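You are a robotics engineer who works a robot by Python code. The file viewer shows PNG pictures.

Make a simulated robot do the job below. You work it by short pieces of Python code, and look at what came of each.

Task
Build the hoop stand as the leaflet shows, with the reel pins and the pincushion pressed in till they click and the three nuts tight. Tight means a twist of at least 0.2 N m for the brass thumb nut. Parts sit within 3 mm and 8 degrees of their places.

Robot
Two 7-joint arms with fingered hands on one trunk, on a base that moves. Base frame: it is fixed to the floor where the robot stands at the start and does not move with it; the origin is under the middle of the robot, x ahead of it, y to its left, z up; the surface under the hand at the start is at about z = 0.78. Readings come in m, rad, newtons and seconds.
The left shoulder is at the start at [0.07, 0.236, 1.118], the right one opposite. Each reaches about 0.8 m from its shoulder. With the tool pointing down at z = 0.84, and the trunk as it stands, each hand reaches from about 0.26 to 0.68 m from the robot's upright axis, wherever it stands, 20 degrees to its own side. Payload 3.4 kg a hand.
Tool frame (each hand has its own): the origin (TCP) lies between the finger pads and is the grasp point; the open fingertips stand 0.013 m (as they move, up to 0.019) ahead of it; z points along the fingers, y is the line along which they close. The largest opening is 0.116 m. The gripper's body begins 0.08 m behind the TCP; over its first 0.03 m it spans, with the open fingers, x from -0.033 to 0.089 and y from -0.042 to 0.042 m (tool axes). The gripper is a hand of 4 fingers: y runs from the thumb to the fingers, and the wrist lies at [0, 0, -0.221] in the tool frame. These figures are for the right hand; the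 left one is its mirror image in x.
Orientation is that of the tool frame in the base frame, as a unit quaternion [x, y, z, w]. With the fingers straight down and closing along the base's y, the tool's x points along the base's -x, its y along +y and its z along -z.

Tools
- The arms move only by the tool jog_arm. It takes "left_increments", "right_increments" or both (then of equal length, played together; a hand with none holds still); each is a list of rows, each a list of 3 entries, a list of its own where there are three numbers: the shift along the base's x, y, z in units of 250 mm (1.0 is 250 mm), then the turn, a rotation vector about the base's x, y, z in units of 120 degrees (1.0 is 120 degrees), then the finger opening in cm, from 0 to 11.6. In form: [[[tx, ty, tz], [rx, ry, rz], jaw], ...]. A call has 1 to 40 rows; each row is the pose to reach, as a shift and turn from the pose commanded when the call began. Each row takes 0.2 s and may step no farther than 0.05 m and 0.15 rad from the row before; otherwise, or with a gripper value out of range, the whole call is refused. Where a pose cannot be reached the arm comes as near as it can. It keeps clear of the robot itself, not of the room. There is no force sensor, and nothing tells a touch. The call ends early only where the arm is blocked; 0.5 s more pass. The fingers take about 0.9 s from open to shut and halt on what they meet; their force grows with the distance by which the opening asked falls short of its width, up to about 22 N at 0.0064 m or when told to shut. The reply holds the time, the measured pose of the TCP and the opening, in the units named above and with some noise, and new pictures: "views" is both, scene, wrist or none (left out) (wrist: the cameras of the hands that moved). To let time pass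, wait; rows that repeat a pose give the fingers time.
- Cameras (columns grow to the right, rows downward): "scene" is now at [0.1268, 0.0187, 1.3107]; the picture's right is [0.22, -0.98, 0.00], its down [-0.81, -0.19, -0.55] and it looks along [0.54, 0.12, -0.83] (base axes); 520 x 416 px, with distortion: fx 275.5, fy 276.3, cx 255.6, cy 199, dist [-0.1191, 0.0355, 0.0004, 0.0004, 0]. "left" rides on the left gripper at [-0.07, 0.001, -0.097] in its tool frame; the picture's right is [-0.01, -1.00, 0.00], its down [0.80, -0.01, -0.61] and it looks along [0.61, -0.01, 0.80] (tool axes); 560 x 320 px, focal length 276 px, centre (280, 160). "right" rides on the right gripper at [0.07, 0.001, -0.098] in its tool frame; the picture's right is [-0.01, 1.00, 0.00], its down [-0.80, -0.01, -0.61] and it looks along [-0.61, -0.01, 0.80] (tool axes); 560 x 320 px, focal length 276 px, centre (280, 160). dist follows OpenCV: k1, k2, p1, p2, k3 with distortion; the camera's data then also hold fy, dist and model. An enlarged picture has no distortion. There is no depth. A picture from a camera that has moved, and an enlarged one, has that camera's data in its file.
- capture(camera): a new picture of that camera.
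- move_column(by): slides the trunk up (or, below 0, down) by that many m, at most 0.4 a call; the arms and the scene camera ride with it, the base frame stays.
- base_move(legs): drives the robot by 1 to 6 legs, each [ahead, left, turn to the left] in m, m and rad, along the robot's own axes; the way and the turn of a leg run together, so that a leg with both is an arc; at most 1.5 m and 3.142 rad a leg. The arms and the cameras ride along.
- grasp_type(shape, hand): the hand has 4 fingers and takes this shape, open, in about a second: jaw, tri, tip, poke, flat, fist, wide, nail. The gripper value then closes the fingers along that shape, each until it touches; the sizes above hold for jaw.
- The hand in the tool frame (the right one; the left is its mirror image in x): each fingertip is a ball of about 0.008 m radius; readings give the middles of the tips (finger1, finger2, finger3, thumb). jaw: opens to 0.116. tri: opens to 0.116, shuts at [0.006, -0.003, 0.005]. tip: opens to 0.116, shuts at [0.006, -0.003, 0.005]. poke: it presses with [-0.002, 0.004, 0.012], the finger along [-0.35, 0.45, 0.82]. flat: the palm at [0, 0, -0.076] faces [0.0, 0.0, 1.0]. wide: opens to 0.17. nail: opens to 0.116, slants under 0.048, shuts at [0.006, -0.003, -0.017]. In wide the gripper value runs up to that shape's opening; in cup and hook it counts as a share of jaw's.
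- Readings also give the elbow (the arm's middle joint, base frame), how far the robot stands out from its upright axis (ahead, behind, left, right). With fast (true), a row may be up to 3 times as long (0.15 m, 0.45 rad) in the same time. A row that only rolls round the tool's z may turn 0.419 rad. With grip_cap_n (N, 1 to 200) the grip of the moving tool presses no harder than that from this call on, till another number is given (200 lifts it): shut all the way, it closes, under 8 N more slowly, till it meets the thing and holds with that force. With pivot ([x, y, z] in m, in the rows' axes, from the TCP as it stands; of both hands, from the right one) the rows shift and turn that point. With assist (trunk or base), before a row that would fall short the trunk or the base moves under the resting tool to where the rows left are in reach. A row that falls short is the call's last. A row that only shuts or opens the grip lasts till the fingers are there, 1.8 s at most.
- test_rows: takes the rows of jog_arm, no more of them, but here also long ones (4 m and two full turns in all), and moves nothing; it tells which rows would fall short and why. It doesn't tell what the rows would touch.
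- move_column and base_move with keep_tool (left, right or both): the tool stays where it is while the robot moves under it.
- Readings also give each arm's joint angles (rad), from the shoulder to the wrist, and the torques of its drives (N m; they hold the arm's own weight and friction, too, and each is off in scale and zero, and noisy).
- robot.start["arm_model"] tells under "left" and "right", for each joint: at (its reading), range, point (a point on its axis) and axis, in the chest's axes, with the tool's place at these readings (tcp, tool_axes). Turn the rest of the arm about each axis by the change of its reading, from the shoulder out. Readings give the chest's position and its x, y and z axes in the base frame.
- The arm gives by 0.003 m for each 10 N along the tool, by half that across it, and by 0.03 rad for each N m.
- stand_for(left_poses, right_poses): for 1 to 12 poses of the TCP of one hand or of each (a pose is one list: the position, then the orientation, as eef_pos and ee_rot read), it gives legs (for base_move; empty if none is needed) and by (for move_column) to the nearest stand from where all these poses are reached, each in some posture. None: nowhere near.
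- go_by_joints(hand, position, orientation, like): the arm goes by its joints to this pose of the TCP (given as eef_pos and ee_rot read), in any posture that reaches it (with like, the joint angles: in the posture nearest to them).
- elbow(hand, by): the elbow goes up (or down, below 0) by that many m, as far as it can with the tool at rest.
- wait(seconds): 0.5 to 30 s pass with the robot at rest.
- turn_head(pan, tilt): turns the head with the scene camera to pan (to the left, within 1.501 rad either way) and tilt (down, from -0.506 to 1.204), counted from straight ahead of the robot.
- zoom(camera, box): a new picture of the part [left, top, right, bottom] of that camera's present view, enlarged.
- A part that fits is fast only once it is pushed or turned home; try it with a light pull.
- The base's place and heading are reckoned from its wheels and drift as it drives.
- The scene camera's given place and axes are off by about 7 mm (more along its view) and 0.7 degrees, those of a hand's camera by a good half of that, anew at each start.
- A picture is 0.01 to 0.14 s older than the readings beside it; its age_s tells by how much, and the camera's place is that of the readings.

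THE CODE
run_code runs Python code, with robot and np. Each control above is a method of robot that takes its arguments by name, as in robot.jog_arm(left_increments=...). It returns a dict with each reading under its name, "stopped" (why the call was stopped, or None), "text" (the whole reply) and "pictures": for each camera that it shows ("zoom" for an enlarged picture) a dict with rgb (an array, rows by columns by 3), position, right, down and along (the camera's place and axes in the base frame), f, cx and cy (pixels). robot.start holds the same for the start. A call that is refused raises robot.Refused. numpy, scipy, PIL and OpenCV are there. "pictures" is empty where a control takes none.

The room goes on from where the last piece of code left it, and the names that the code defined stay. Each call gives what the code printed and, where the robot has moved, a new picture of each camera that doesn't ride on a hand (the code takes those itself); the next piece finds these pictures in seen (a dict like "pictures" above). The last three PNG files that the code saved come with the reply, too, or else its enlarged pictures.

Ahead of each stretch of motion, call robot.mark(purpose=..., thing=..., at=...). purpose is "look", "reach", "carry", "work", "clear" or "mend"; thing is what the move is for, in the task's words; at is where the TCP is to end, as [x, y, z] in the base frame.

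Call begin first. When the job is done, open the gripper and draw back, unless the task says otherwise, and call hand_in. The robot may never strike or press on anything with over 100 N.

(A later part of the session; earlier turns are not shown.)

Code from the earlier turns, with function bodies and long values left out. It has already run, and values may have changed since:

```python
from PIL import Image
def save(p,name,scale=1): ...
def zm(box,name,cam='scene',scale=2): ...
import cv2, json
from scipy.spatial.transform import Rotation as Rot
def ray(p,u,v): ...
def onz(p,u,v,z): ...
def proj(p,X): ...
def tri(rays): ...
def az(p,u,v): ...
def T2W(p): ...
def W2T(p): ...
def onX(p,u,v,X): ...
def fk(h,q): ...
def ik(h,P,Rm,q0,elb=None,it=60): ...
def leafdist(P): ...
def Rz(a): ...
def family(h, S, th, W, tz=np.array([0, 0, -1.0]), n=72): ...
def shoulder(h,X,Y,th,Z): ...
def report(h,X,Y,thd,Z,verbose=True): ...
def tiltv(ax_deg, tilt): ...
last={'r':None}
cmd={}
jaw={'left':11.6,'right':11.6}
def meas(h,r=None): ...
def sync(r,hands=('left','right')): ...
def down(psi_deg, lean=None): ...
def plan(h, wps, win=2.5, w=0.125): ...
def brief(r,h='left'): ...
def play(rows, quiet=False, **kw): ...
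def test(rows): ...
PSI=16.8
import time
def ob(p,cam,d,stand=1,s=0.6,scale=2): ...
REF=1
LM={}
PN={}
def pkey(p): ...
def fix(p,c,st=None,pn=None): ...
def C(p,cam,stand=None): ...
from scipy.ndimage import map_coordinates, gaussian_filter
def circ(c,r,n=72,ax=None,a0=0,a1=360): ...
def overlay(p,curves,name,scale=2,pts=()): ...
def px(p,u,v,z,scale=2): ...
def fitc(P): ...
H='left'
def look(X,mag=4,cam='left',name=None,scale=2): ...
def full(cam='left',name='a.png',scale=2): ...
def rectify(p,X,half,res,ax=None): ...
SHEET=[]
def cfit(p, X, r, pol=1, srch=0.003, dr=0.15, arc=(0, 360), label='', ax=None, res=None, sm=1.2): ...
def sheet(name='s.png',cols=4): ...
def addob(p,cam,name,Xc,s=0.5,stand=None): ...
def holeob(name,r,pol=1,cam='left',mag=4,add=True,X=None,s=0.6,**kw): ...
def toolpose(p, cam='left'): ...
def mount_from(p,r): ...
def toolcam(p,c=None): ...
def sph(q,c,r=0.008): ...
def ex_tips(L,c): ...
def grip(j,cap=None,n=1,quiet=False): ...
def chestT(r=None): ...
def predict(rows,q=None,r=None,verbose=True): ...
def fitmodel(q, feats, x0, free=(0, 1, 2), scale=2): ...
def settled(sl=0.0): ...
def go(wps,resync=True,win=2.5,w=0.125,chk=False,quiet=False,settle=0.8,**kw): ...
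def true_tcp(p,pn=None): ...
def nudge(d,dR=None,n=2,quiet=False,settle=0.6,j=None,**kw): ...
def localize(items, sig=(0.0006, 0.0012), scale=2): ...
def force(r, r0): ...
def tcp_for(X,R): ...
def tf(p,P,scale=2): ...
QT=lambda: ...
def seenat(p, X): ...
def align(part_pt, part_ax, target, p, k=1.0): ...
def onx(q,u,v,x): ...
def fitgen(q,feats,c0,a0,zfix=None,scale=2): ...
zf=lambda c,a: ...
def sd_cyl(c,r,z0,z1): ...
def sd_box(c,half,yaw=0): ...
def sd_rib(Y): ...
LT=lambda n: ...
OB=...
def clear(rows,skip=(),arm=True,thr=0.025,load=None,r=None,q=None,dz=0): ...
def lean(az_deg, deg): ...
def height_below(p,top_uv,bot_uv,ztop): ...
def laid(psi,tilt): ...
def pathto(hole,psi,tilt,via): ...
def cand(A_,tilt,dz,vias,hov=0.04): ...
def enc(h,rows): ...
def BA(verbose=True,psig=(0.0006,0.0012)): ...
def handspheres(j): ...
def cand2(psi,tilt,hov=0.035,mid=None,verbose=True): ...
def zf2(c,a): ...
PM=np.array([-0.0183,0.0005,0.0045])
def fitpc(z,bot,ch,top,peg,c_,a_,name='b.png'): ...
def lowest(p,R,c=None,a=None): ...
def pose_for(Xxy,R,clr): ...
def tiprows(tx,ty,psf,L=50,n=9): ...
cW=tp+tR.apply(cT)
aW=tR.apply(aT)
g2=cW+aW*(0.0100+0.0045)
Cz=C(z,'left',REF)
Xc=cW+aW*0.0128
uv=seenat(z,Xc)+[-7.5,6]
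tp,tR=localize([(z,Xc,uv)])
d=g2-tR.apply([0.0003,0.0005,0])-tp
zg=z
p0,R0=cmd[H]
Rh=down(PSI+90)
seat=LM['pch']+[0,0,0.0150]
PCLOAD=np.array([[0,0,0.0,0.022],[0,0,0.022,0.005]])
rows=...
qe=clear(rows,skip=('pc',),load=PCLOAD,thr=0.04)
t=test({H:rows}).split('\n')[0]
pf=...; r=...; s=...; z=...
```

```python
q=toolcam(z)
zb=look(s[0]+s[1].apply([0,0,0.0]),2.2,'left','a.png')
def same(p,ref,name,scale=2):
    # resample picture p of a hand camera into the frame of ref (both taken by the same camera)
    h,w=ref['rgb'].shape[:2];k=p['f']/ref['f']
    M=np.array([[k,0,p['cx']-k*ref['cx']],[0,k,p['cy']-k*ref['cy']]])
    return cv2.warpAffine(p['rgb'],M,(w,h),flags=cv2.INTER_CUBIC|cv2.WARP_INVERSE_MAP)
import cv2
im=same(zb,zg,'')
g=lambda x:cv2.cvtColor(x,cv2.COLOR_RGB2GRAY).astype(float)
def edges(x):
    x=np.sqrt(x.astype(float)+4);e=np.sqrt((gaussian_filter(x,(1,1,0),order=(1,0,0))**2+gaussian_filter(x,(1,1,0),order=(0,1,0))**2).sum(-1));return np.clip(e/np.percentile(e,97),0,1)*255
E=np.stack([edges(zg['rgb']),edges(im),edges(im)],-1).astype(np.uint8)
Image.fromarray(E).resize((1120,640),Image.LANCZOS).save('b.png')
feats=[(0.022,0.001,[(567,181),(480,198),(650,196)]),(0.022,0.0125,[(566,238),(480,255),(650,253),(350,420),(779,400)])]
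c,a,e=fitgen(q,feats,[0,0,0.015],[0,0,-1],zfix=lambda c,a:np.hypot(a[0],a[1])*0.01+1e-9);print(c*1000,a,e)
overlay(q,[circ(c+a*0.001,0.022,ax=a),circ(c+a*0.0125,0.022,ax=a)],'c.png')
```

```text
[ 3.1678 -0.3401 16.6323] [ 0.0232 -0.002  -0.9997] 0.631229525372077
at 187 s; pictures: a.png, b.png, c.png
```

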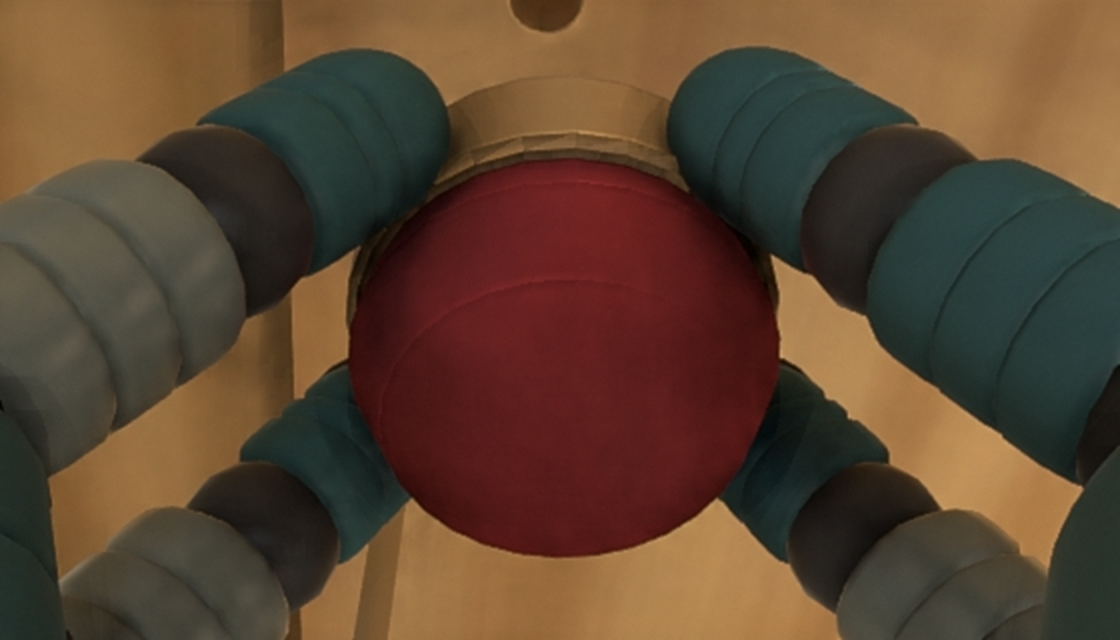

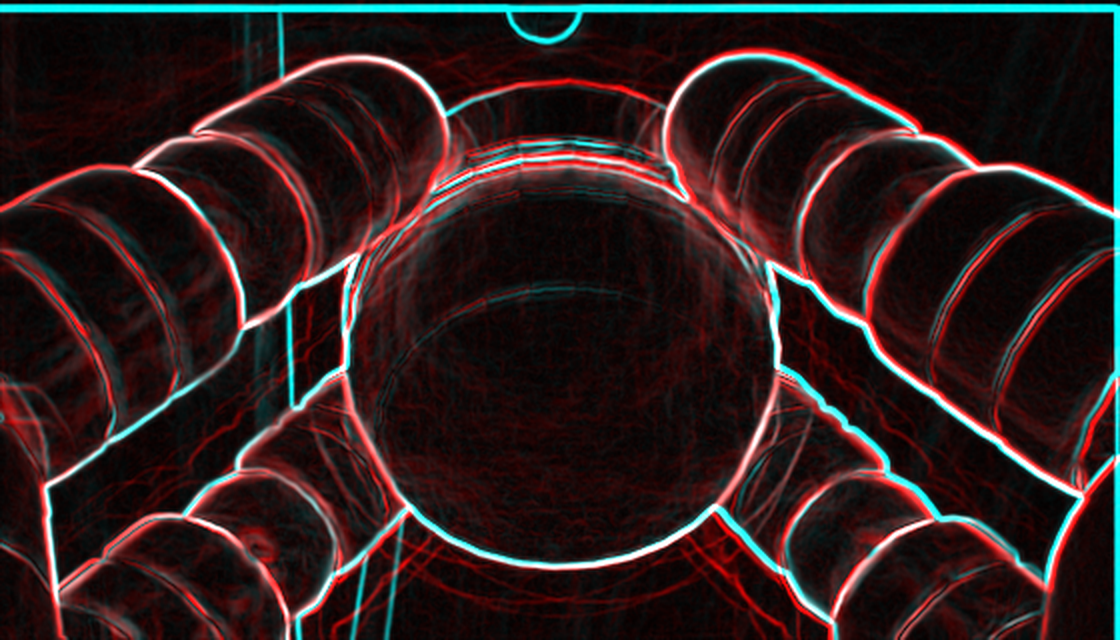

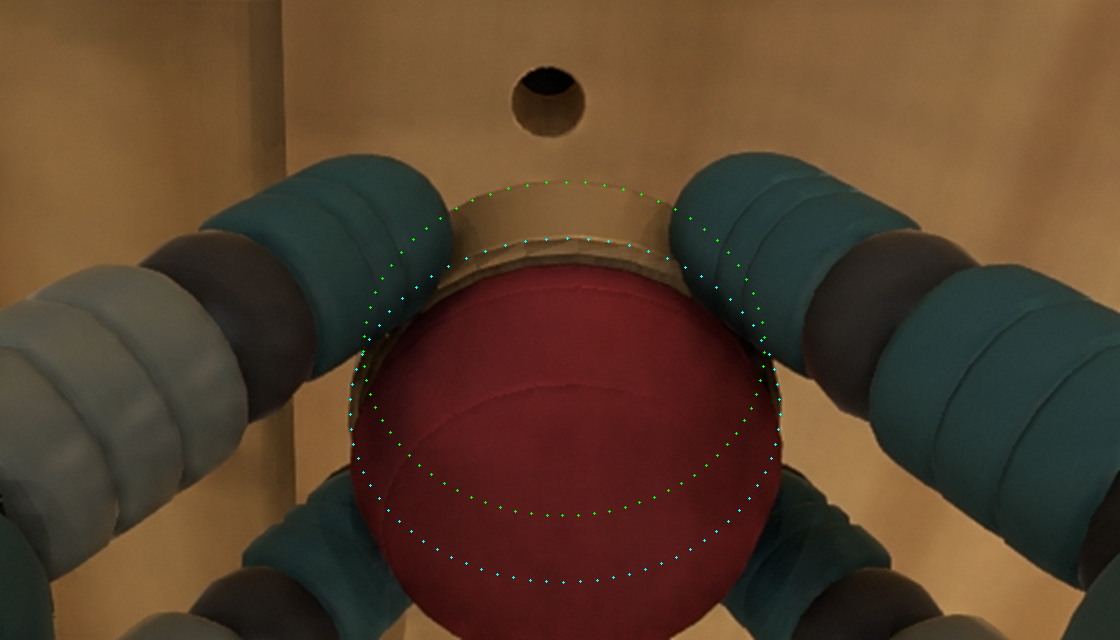

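```python
tp,tR=localize([(z,LM['pch'],(548.5,101.5))])
PN[pkey(pf)]=PN[pkey(z)]
Cf=C(pf,'left',REF);cor0=px(Cf,431,25,LM['pch'][2])
zc=look(cor0,6,'left','a.png');print(pkey(zc)==pkey(z),seenat(zc,cor0))
pegT=np.array([0.0023,-0.0005,0.027]);axT=np.array([0.012,0,1.])
d,dR=align(pegT,axT,LM['pch']+[0,0,0.004],z);print(d,np.degrees(dR))
p0,R0=cmd[H];Rn=Rot.from_rotvec(dR)*R0
rows=plan(H,[dict(p=p0+d*[1,1,0.4],R=Rn,v=0.02),dict(p=p0+d,v=0.015)])
zc0=zc
r=play({H:rows});s=settled(0.6);r_free=r
zc=look(cor0,6,'left','b.png');print(seenat(zc,cor0))
```

```text
pose error mm/mrad [ 0.63  0.98  0.3   0.79 -0.43 -0.24] res [-0.8  0.7]
True [557.4358 147.7643]
[ 0.0029 -0.0013 -0.0534] [-0.6729 -0.1364 -0.    ]
t=188.2 stop=None left p=[0.693  0.4004 0.8291] err_mm=[-0.9889 -0.6783  0.7352] rot_err_deg=[0.19 0.07 0.13] w=0.0256
   q=[0.635, 1.086, -1.15, 1.061, 1.426, -1.0, 0.36] tq=[7.72, 8.74, 4.2, 0.47, -0.05, 0.08, 0.01] elbowT=[0.5312 0.25   1.2177] chest=[0.2059, -0.0454, 1.3329]
[563.1939 319.9915]
at 188 s; pictures: scene, a.png, b.png
```

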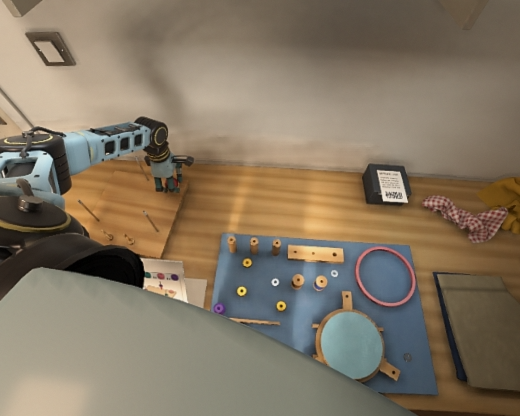

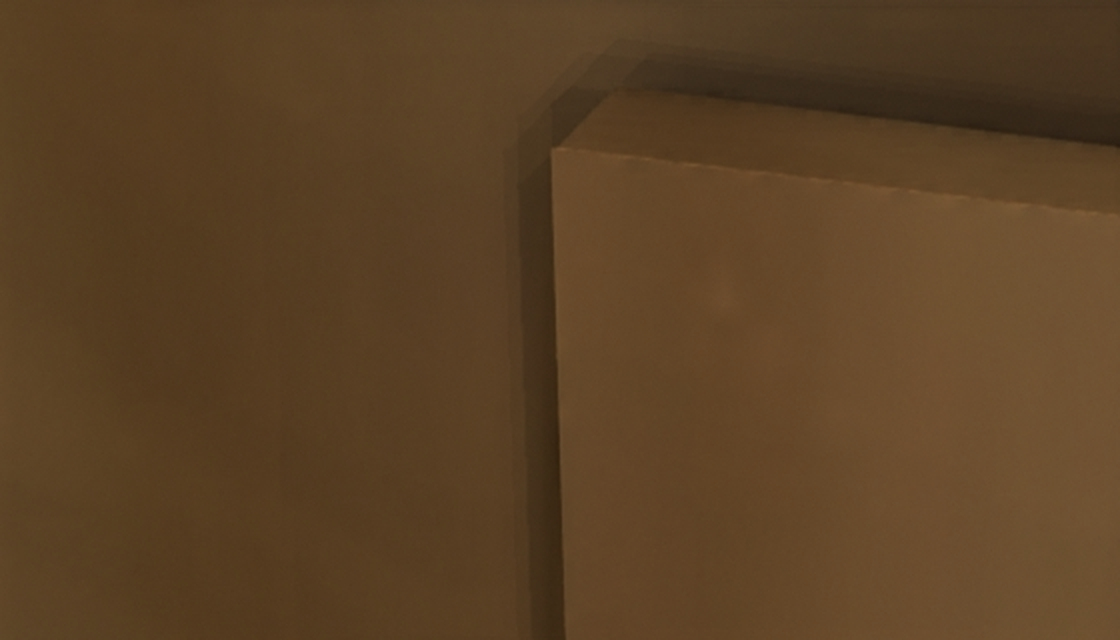

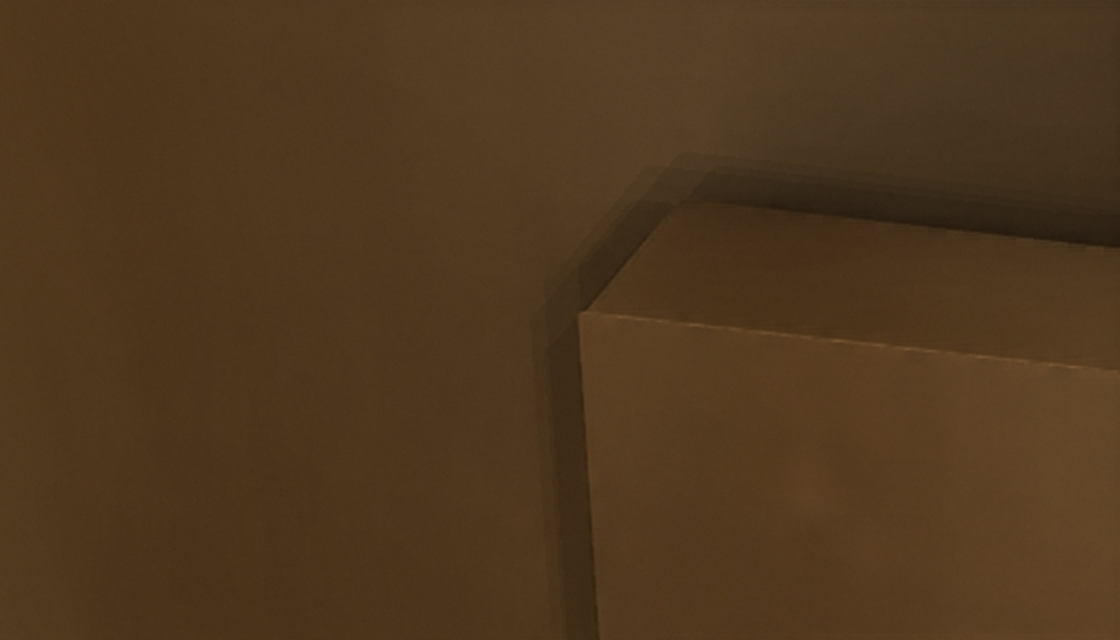

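```python
LM['corner']=px(C(zc0,'left',REF),553,149,LM['pch'][2]);print(LT('corner'))
tp,tR=localize([(zc,LM['corner'],(580,312))])
off=tp+tR.apply(pegT)-LM['pch'];print(off*1000)
zb2=look(s[0]+s[1].apply([0,0,0.0]),2.2,'left',None)
E=np.stack([edges(zb['rgb']),edges(same(zb2,zb,'')),edges(same(zb2,zb,''))],-1).astype(np.uint8)
Image.fromarray(E).resize((1120,640),Image.LANCZOS).save('b.png')
```

```text
[0.8138 0.1465 0.7987]
pose error mm/mrad [ 0.65  0.45  0.27  0.27 -0.36 -0.06] res [-0.2  0.1]
[-0.4631 -0.6071  4.3699]
at 188 s; pictures: b.png
```

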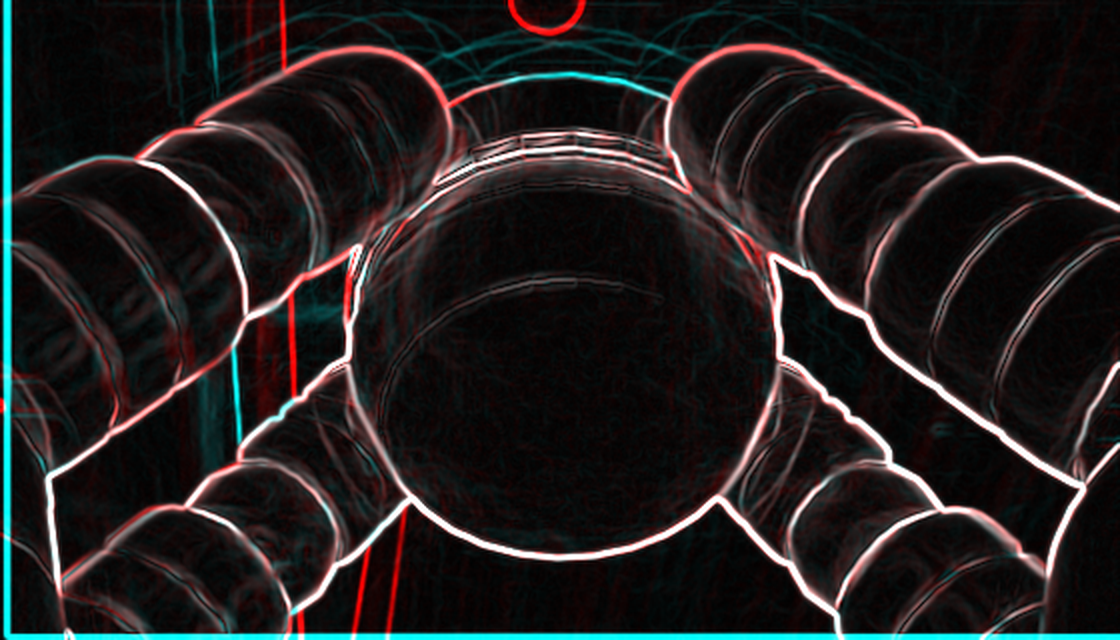

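```python
def cmpz(ref,name='b.png',X=[0,0,0.0],mag=2.2):
    s=settled();zz=look(s[0]+s[1].apply(X),mag,'left',None);im=same(zz,ref,'')
    E=np.stack([edges(ref['rgb']),edges(im),edges(im)],-1).astype(np.uint8)
    Image.fromarray(E).resize((1120,640),Image.LANCZOS).save(name);return zz
p0,R0=cmd[H];dl=np.r_[-off[:2],0]
rows=[(p0+dl+[0,0,-0.002],R0,0),(p0+dl+[0,0,-0.006],R0,0),(p0+dl+[0,0,-0.0105],R0,0)]
r=play({H:rows});s=settled(0.6);print(s[0],force(r,r_free),r['left_fingertips'])
cmpz(zb)
zc=look(LM['corner'],6,'left','a.png');print(seenat(zc,LM['corner']))
```

```text
t=189.3 stop=None left p=[0.6933 0.4008 0.8175] err_mm=[-1.152  -0.8854 -0.3648] rot_err_deg=[0.26 0.16 0.12] w=0.0257
   q=[0.632, 1.052, -1.148, 1.009, 1.428, -0.986, 0.335] tq=[7.5, 9.66, 3.99, -0.26, -0.34, 0.13, 0.01] elbowT=[0.5325 0.243  1.2114] chest=[0.2062, -0.0454, 1.3329]
[0.6938 0.4007 0.8185] [-0.2532 -1.7194  0.7047] [[-0.019, 0.0167, 0.0045], [0.0192, 0.0212, 0.0036], [0.0192, -0.0229, 0.0037], [-0.0191, -0.0179, 0.0043]]
[558.5178 323.2967]
at 189 s; pictures: scene, b.png, a.png
```

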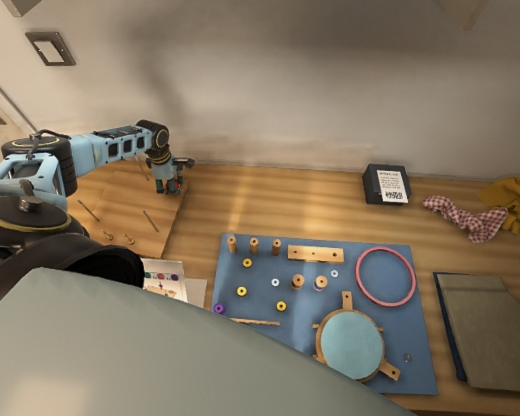

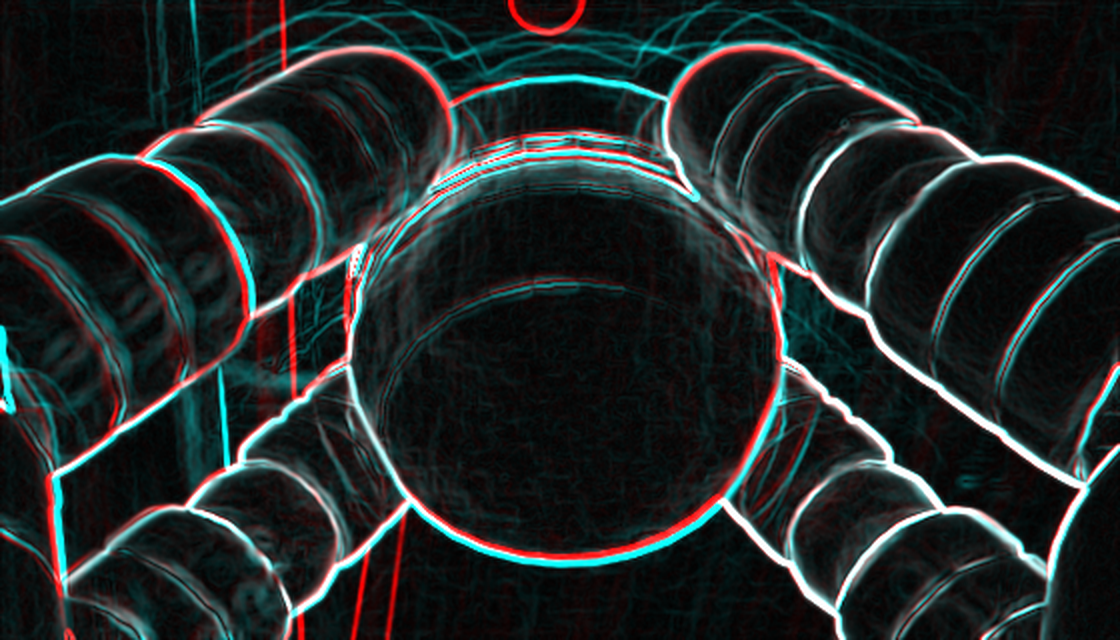

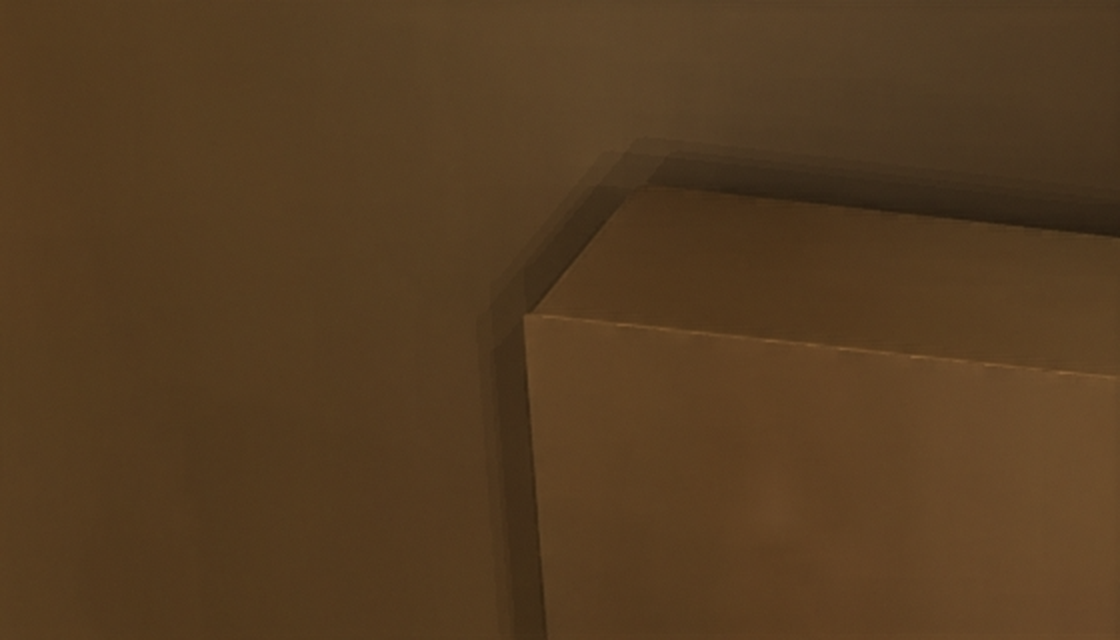

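```python
robot.mark(purpose='work',thing='pincushion',at=[float(x) for x in seat])
p0,R0=cmd[H]
rows=[(p0+[0,0,-0.003],R0,0),(p0+[0,0,-0.006],R0,0),(p0+[0,0,-0.009],R0,0),(p0+[0,0,-0.012],R0,0)]
r=play({H:rows},grip_cap_n=18);s=settled(0.5);print(s[0],force(r,r_free),r['left_fingertips'])
zp1=cmpz(zb)
zs=look(LM['pch']+[0,0,0.02],8,'scene','a.png')
```

```text
t=190.7 stop=None left p=[0.6941 0.4009 0.8119] err_mm=[-0.352  -0.7854  6.0352] rot_err_deg=[0.44 0.02 0.19] w=0.0249
   q=[0.634, 1.014, -1.145, 0.948, 1.429, -0.981, 0.305] tq=[3.28, 5.24, 1.14, -0.64, -0.27, 0.58, 0.04] elbowT=[0.5348 0.2337 1.2061] chest=[0.2021, -0.0482, 1.3328]
[0.6931 0.3991 0.8121] [-5.8912 -2.5813 21.0173] [[-0.019, 0.0143, 0.0027], [0.0191, 0.018, 0.0035], [0.0191, -0.0217, 0.0024], [-0.0197, -0.0149, 0.0012]]
at 191 s; pictures: scene, b.png, a.png
```

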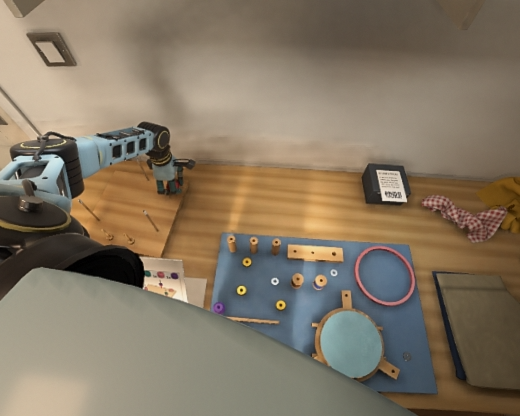

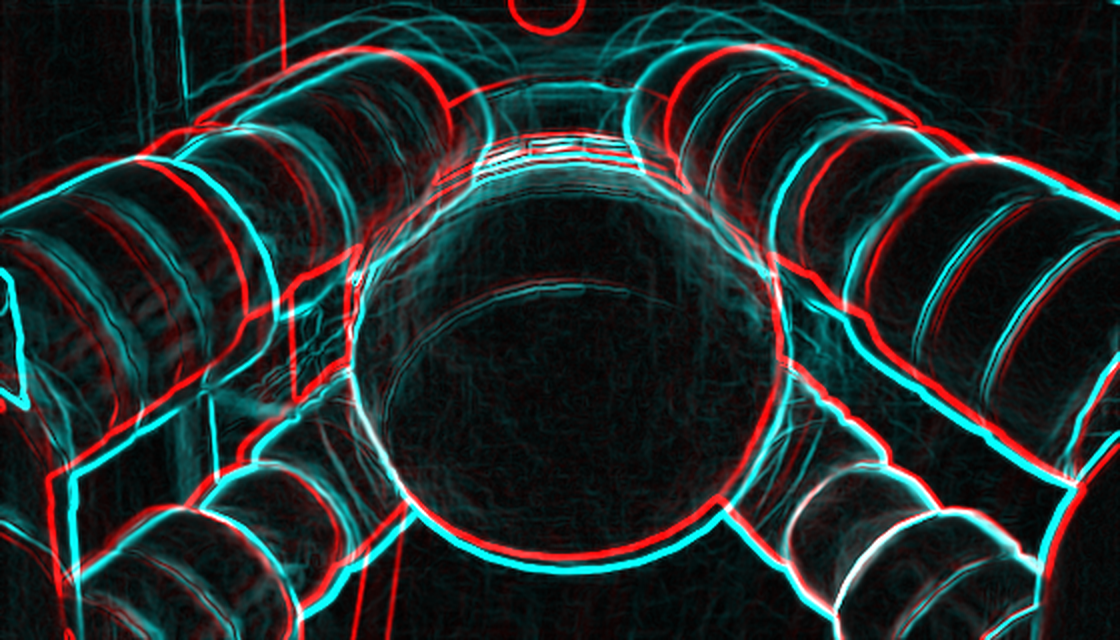

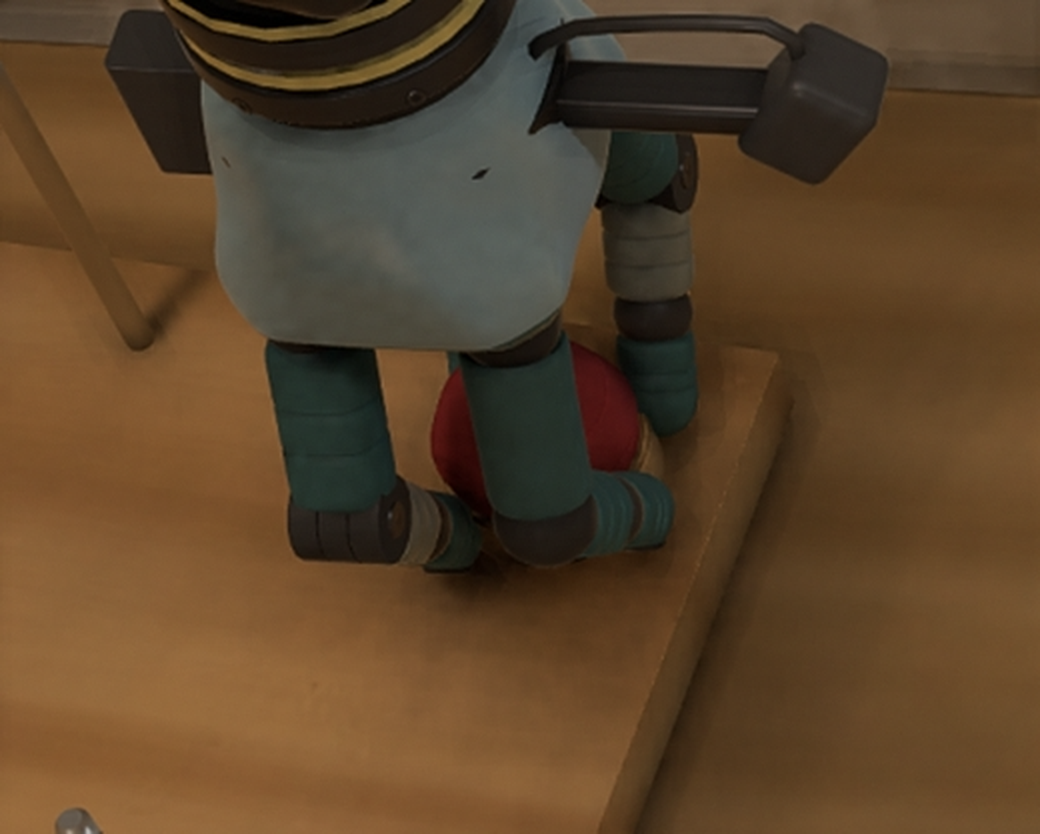

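```python
p0,R0=cmd[H]
rows=[(p0+[0,0,0.003],R0,0),(p0+[0,0,0.006],R0,0),(p0+[0,0,0.009],R0,0),(p0+[0,0,0.0115],R0,0),(p0+[0,0,0.0135],R0,0)]
r=play({H:rows},grip_cap_n=2.5);s=settled(0.5);print(s[0],force(r,r_free),r['left_fingertips'])
zp2=cmpz(zp1)
zs2=look(LM['pch']+[0,0,0.02],8,'scene','a.png')
```

```text
t=192.2 stop=None left p=[0.6942 0.4005 0.8171] err_mm=[-0.252  -1.1854 -2.2648] rot_err_deg=[ 0.12 -0.03  0.19] w=0.0251
   q=[0.665, 1.061, -1.21, 1.012, 1.463, -0.967, 0.337] tq=[9.02, 9.96, 4.47, -0.54, -0.28, -0.06, -0.07] elbowT=[0.5323 0.2419 1.2154] chest=[0.2066, -0.0457, 1.3315]
[0.6926 0.3999 0.8185] [-3.1493 -2.6722  1.0054] [[-0.0194, 0.0184, 0.0037], [0.0192, 0.0194, 0.0034], [0.0187, -0.0246, 0.0047], [-0.0199, -0.0179, 0.0039]]
at 192 s; pictures: scene, b.png, a.png
```

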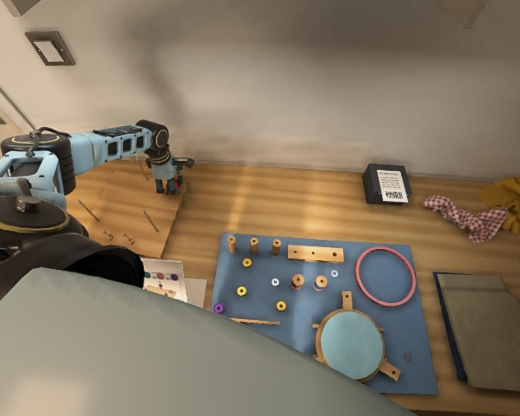

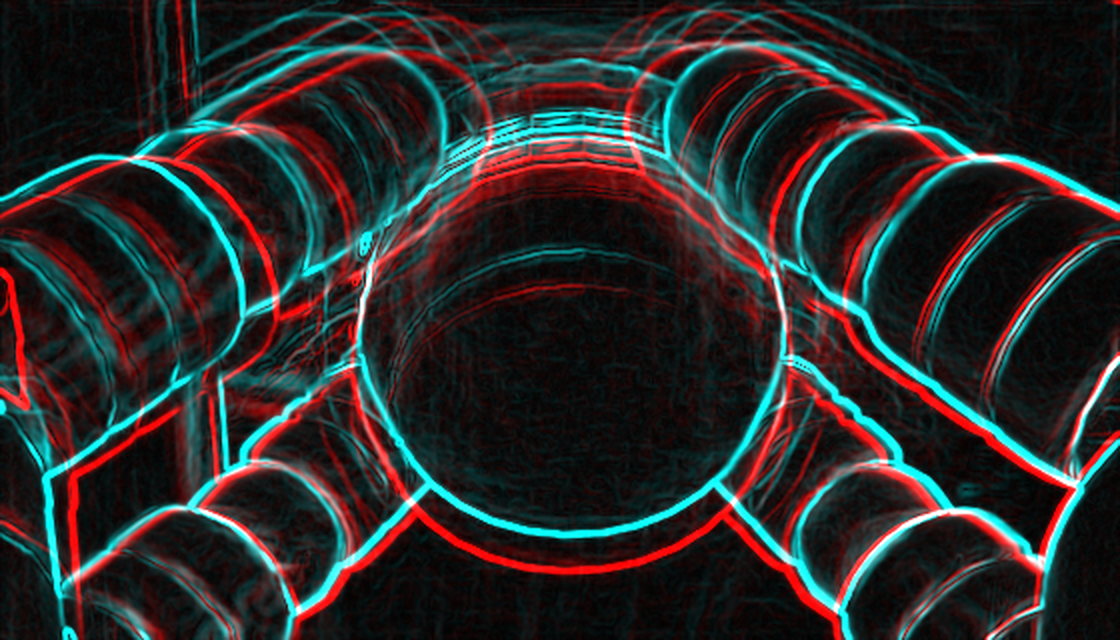

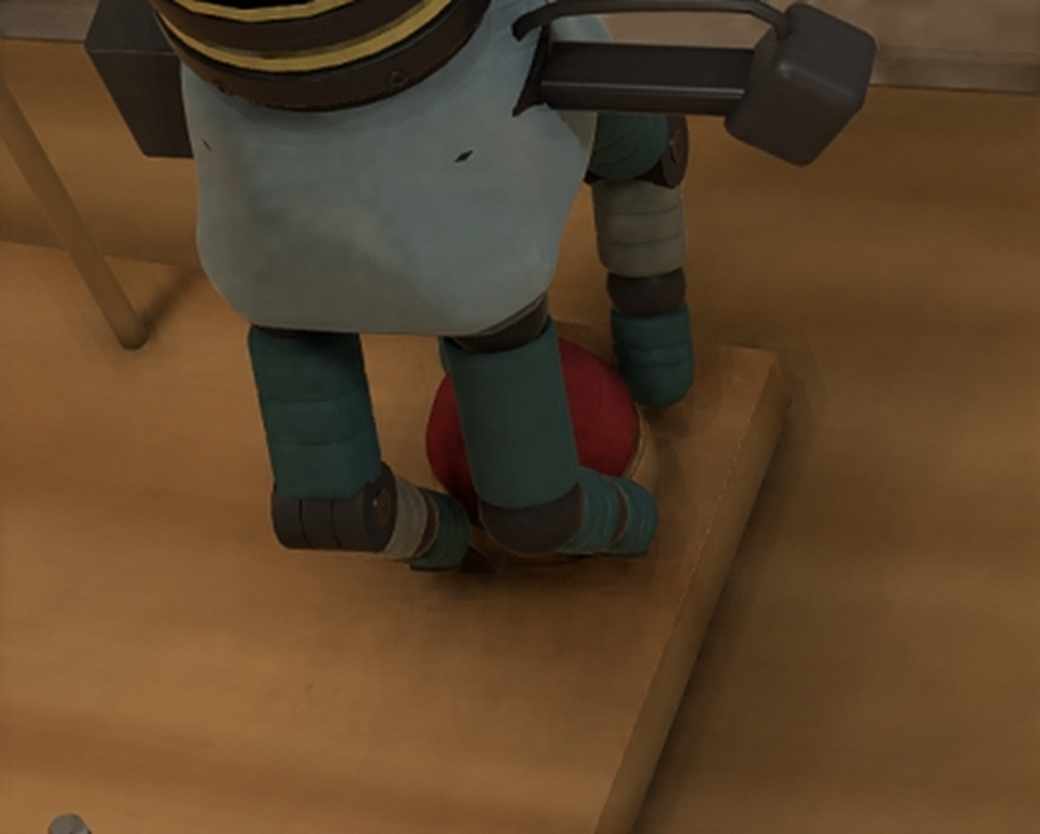

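```python
robot.mark(purpose='clear',thing='pincushion',at=[float(x) for x in cmd[H][0]+[0,0,0.05]])
r=grip(4.8)
za=look(T2W([0.506,-0.237,0.81]),7,'scene','a.png')
zb_=look(T2W([0.39,-0.04,0.80]),4,'scene','b.png')
import glob,os
print(sorted(glob.glob('*.png'))[-30:])
print({k:LT(k).round(4) for k in LM})
```

```text
t=193.3 stop=None left p=[0.6939 0.4005 0.8174] err_mm=[-0.552  -1.1854 -1.9648] rot_err_deg=[0.03 0.04 0.03] w=0.0489
   q=[0.665, 1.063, -1.21, 1.011, 1.463, -0.969, 0.335] tq=[8.03, 7.71, 4.03, 0.38, 0.02, 0.02, -0.01] elbowT=[0.5323 0.2419 1.2154] chest=[0.2062, -0.0455, 1.3315]
   tips [[-0.0187, 0.0309, 0.0034], [0.0189, 0.0318, 0.005], [0.0185, -0.0322, 0.0037], [-0.0192, -0.032, 0.0039]]
['a.png', 'b.png', 'c.png', 'p.png', 's.png']
{'blue': array([ 0.5056, -0.2676,  0.8268]), 'brown': array([ 0.5059, -0.2074,  0.8278]), 'cFR': array([0.8139, 0.1464, 0.7987]), 'earF': array([ 0.4752, -0.3371,  0.8049]), 'earR': array([ 0.302 , -0.4352,  0.8045]), 'footF': array([0.8087, 0.2832, 0.7988]), 'footR': array([0.6264, 0.202 , 0.799 ]), 'hFL': array([ 0.6102, -0.1832,  0.8031]), 'hNL': array([ 0.5705, -0.1824,  0.8025]), 'hNR': array([ 0.5692, -0.3372,  0.8029]), 'hR': array([0.586 , 0.2712, 0.7987]), 'matFL': array([0.6417, 0.0107, 0.7857]), 'nut1': array([ 0.5518, -0.0717,  0.8009]), 'nut2': array([ 0.4731, -0.064 ,  0.8006]), 'nut3': array([ 0.4418, -0.1673,  0.8024]), 'pch': array([0.7779, 0.1855, 0.7987]), 'pin1top': array([ 0.59  , -0.2027,  0.858 ]), 'pin2top': array([ 0.5896, -0.2525,  0.8579]), 'purple': array([ 0.4236, -0.0125,  0.8169]), 'sp1': array([ 0.5919, -0.028 ,  0.8567]), 'sp2': array([ 0.5914, -0.0879,  0.8566]), 'sp3': array([ 0.5908, -0.1479,  0.8566]), 'tipF': array([0.8079, 0.282 , 0.9194]), 'tipL': array([0.6478, 0.3996, 0.919 ]),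 'tipR': array([0.6268, 0.2017, 0.9186]), 'w1': array([ 0.5063, -0.1509,  0.7889]), 'w2': array([ 0.5401, -0.3122,  0.7892]), 'w3': array([ 0.3357, -0.4839,  0.7856]), 'hFR': array([ 0.6085, -0.3377,  0.8036]), 'hL': array([0.5934, 0.3407, 0.7987]), 'footL': array([0.6482, 0.4009, 0.7987]), 'cNR': array([0.5462, 0.1735, 0.7986]), 'xcol': array([0.7354, 0.1214, 0.7854]), 'xpcpeg': array([ 0.7782, -0.005 ,  0.8019]), 'xpeg': array([0.7467, 0.1105, 0.7881]), 'corner': array([0.8138, 0.1465, 0.7987])}
at 193 s; pictures: scene, a.png, b.png
```

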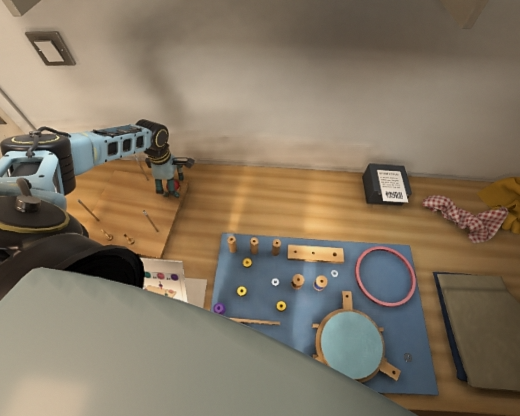

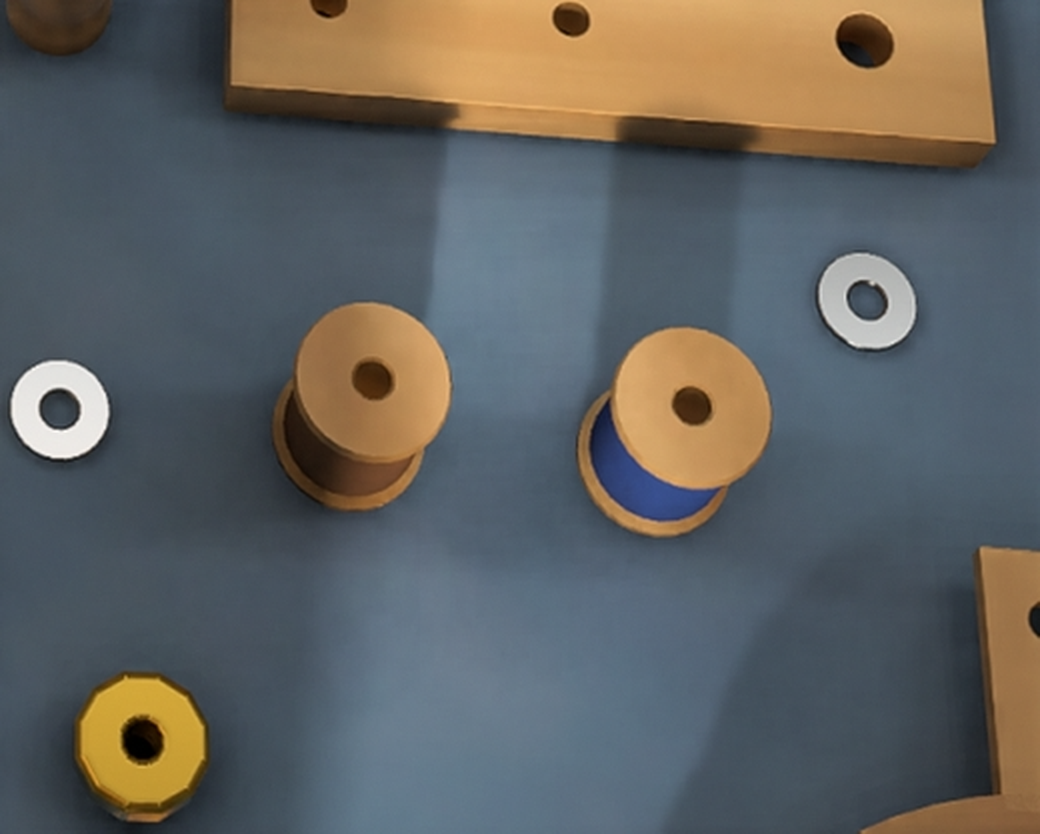

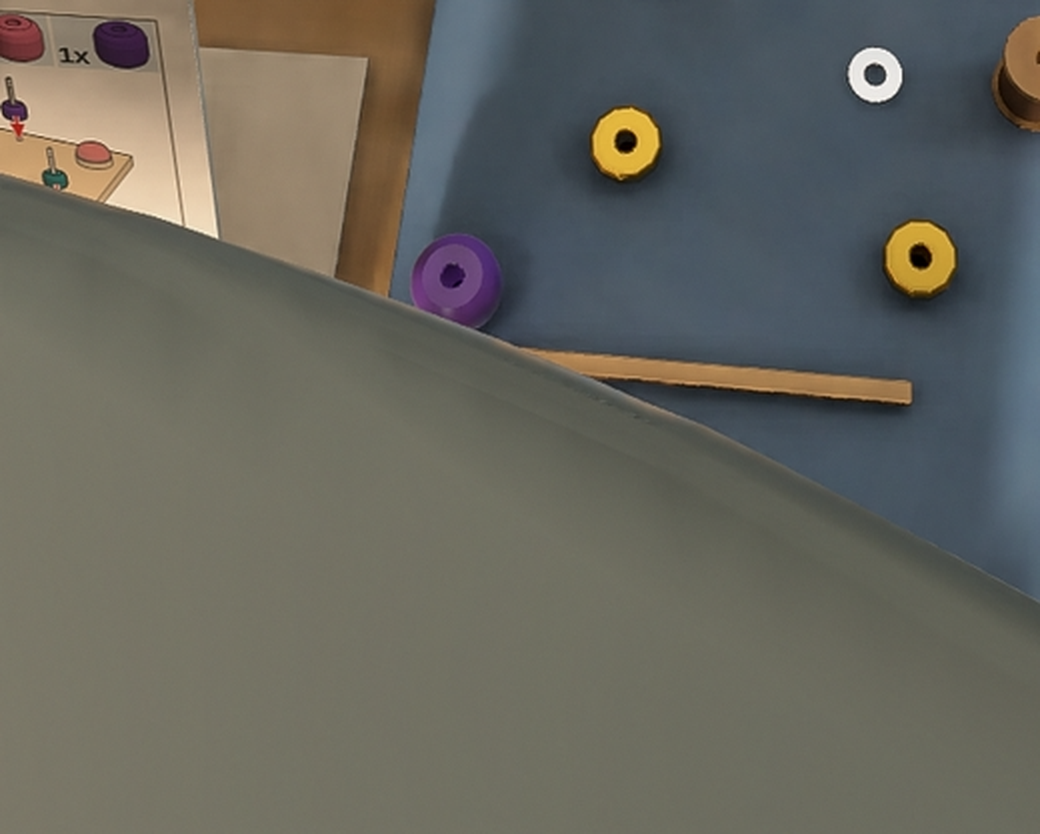

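```python
pT=LT('pch');OB['pc']=sd_cyl(pT[:2],0.022,0.798,0.828)
def tcpat(X,R,P=None): return np.asarray(X,float)-R.apply(PM if P is None else P)
def run(wps,mark=None,skip=(),load=None,thr=0.03,w=0.13,minc=0.004,dry=False,win=2.5,**kw):
    rows=plan(H,wps,win=win,w=w);qe=clear(rows,skip=skip,load=load,thr=thr)
    t=test({H:rows}).split('\n')[0]
    if dry or not t.startswith('every'): print(t);return rows,qe
    if mark: robot.mark(purpose=mark[0],thing=mark[1],at=[float(x) for x in mark[2]])
    r=play({H:rows},**kw);time.sleep(0.6);return rows,qe
p0,R0=cmd[H];Rg=down(PSI+45)
Xp=LM['brown']*[1,1,0]+[0,0,0.8115];gp=tcpat(Xp,Rg)
wp=[dict(p=p0+[0,0,0.055],v=0.025),dict(p=T2W([0.66,-0.03,0.915]),R=down(PSI+60)),dict(p=gp+T2W([0.015,0.015,0.09]),R=Rg,j=4.4),dict(p=gp+[0,0,0.045],v=0.025)]
rows,qe=run(wp,dry=True);clear([(gp,Rg,4.4),(gp,Rg,2.3)],q=qe,skip=('brown',))
```

```text
18 rows; pc 3mm(f1-1,0), plate 14mm(f11,0), brown 24mm(f-11,17)
   ik err 0.0 joint margin 0.53 end q [ 0.75  0.49 -1.48  1.77  0.8  -1.42  0.95] elbow [0.5474 0.1022 1.1484]
every row is in reach
2 rows; holder 12mm(f11,0), mat 17mm(f-1-1,0), blue 18mm(f-11,0), table 23mm(f-1-1,0)
   ik err 0.0 joint margin 0.7 end q [ 0.71  0.45 -1.52  1.62  0.76 -1.31  0.92] elbow [0.5362 0.0939 1.1359]
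at 193 s; pictures: scene
```

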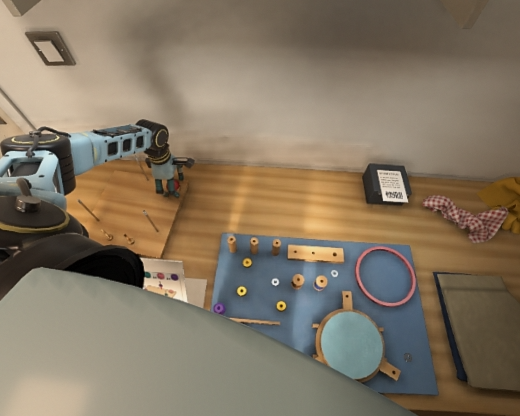

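```python
rows,qe=run(wp,mark=('reach','brown reel',gp))
SHEET.clear()
def topfit(X,r,mag=3,pol=0,srch=0.004,dr=0.06,arc=(0,360),name=None):
    z=look(X,mag,'left',name);c,rr,sc=cfit(C(z,'left',REF),X,r,pol,srch=srch,dr=dr,arc=arc)
    tp,tR=true_tcp(z);ct=tR.inv().apply(c-tp)
    print('centre T',W2T(c).round(4),'r',round(rr*1000,2),'score',round(sc,2),'in tool',(ct*1000).round(2));return c,ct,z
c,ct,z=topfit(LM['brown'],0.015,name='c.png')
c2,ct2,z=topfit(LM['brown'],0.0038,mag=5,pol=1,dr=0.15)
sheet('a.png')
zs=look(LM['pch']+[0,0,0.015],8,'scene','b.png')
```

```text
18 rows; pc 3mm(f1-1,0), plate 14mm(f11,0), brown 24mm(f-11,17)
   ik err 0.0 joint margin 0.53 end q [ 0.75  0.49 -1.48  1.77  0.8  -1.42  0.95] elbow [0.5474 0.1022 1.1484]
t=198.0 stop=None left p=[ 0.5522 -0.0348  0.8603] err_mm=[-0.2189  1.1881 -0.7   ] rot_err_deg=[0.   0.   0.05] w=0.0442
   q=[0.74, 0.499, -1.466, 1.78, 0.796, -1.426, 0.949] tq=[8.14, 0.21, 4.24, 3.68, 0.02, 0.1, -0.03] elbowT=[0.5433 0.1064 1.1461] chest=[0.2059, -0.0481, 1.3309]
centre T [ 0.5055 -0.2065  0.8278] r 14.9 score 1.09 in tool [-19.11   0.96  34.36]
centre T [ 0.5058 -0.2062  0.8278] r 3.55 score 0.78 in tool [-18.74   0.97  34.36]
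at 198 s; pictures: scene, c.png, a.png, b.png
```

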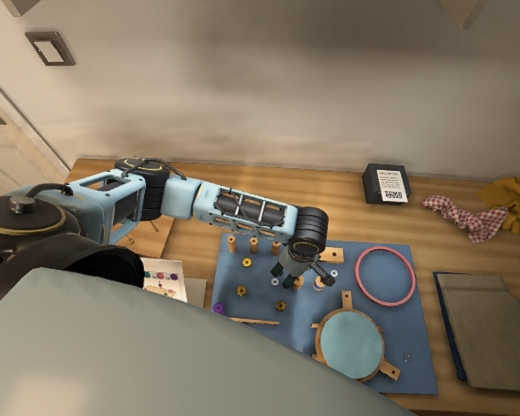

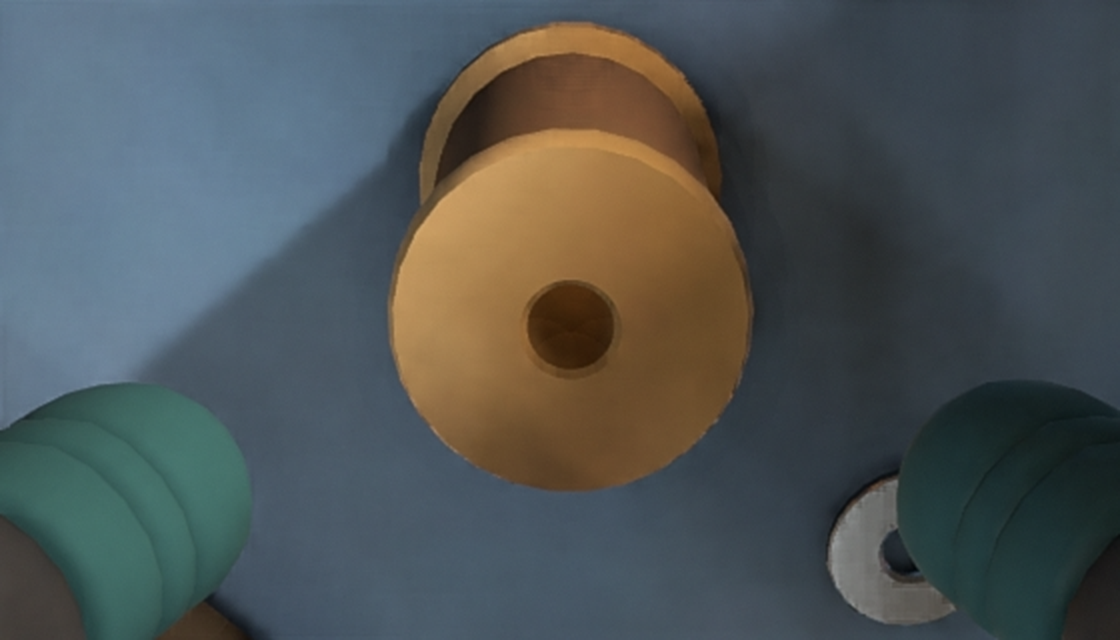

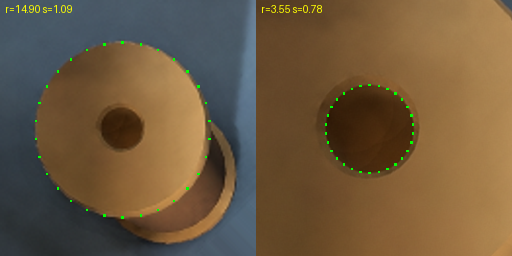

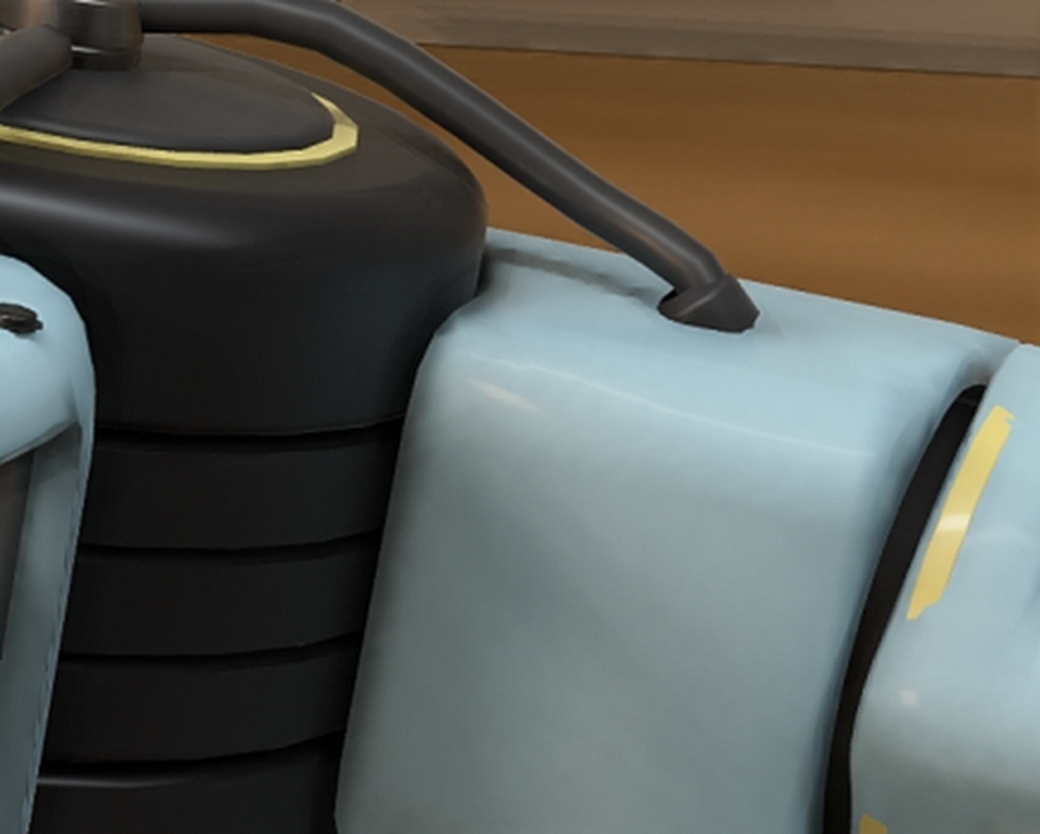

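```python
def descend(ct,want,j=None,v=0.018,**kw):
    p0,R0=cmd[H];d=R0.apply(np.asarray(ct)-np.asarray(want))
    dz=R0.apply([0,0,(np.asarray(ct)-want)[2]]);dl=d-dz
    rows=plan(H,[dict(p=p0+dl+dz*0.45,v=v),dict(p=p0+d,j=jaw[H] if j is None else j,v=v*0.8)],win=2)
    r=play({H:rows},**kw);time.sleep(0.6);return r
r=descend(ct2,[-0.0184,0.0005,-0.011],j=3.8)
c,ct,z=topfit(c2,0.0036,mag=2.5,pol=1,dr=0.1,name='c.png');SHEET.clear()
if np.abs(ct[:2]-[-0.0184,0.0005]).max()<0.0013:
    r=grip(0,cap=3.5)
    c,ct,z=topfit(c2,0.0036,mag=2.5,pol=1,dr=0.1,name='b.png');SHEET.clear()
```

```text
t=199.3 stop=None left p=[ 0.5527 -0.037   0.8146] err_mm=[ 0.0254 -0.4942 -1.0365] rot_err_deg=[-0.06  0.1  -0.05] w=0.0379
   q=[0.686, 0.447, -1.496, 1.625, 0.745, -1.319, 0.906] tq=[7.91, -0.93, 3.92, 3.29, -0.06, 0.11, -0.01] elbowT=[0.5336 0.0946 1.131 ] chest=[0.2058, -0.048, 1.3309]
centre T [ 0.505  -0.2079  0.8278] r 3.52 score 0.83 in tool [-18.15   0.62 -12.23]
t=200.7 stop=None left p=[ 0.553  -0.0372  0.8147] err_mm=[ 0.3254 -0.6942 -0.9365] rot_err_deg=[0.   0.   0.05] w=0.0183
   q=[0.686, 0.447, -1.496, 1.625, 0.745, -1.318, 0.908] tq=[8.14, -0.58, 3.97, 3.59, 0.03, 0.0, -0.02] elbowT=[0.5336 0.0946 1.131 ] chest=[0.2059, -0.0481, 1.3309]
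   tips [[-0.0189, 0.0189, 0.0054], [0.0182, 0.0089, 0.005], [0.019, -0.0092, 0.005], [-0.0184, -0.0215, 0.0041]]
centre T [ 0.5046 -0.2074  0.8278] r 3.53 score 0.79 in tool [-18.07  -0.43 -12.05]
at 201 s; pictures: scene, c.png, b.png
```

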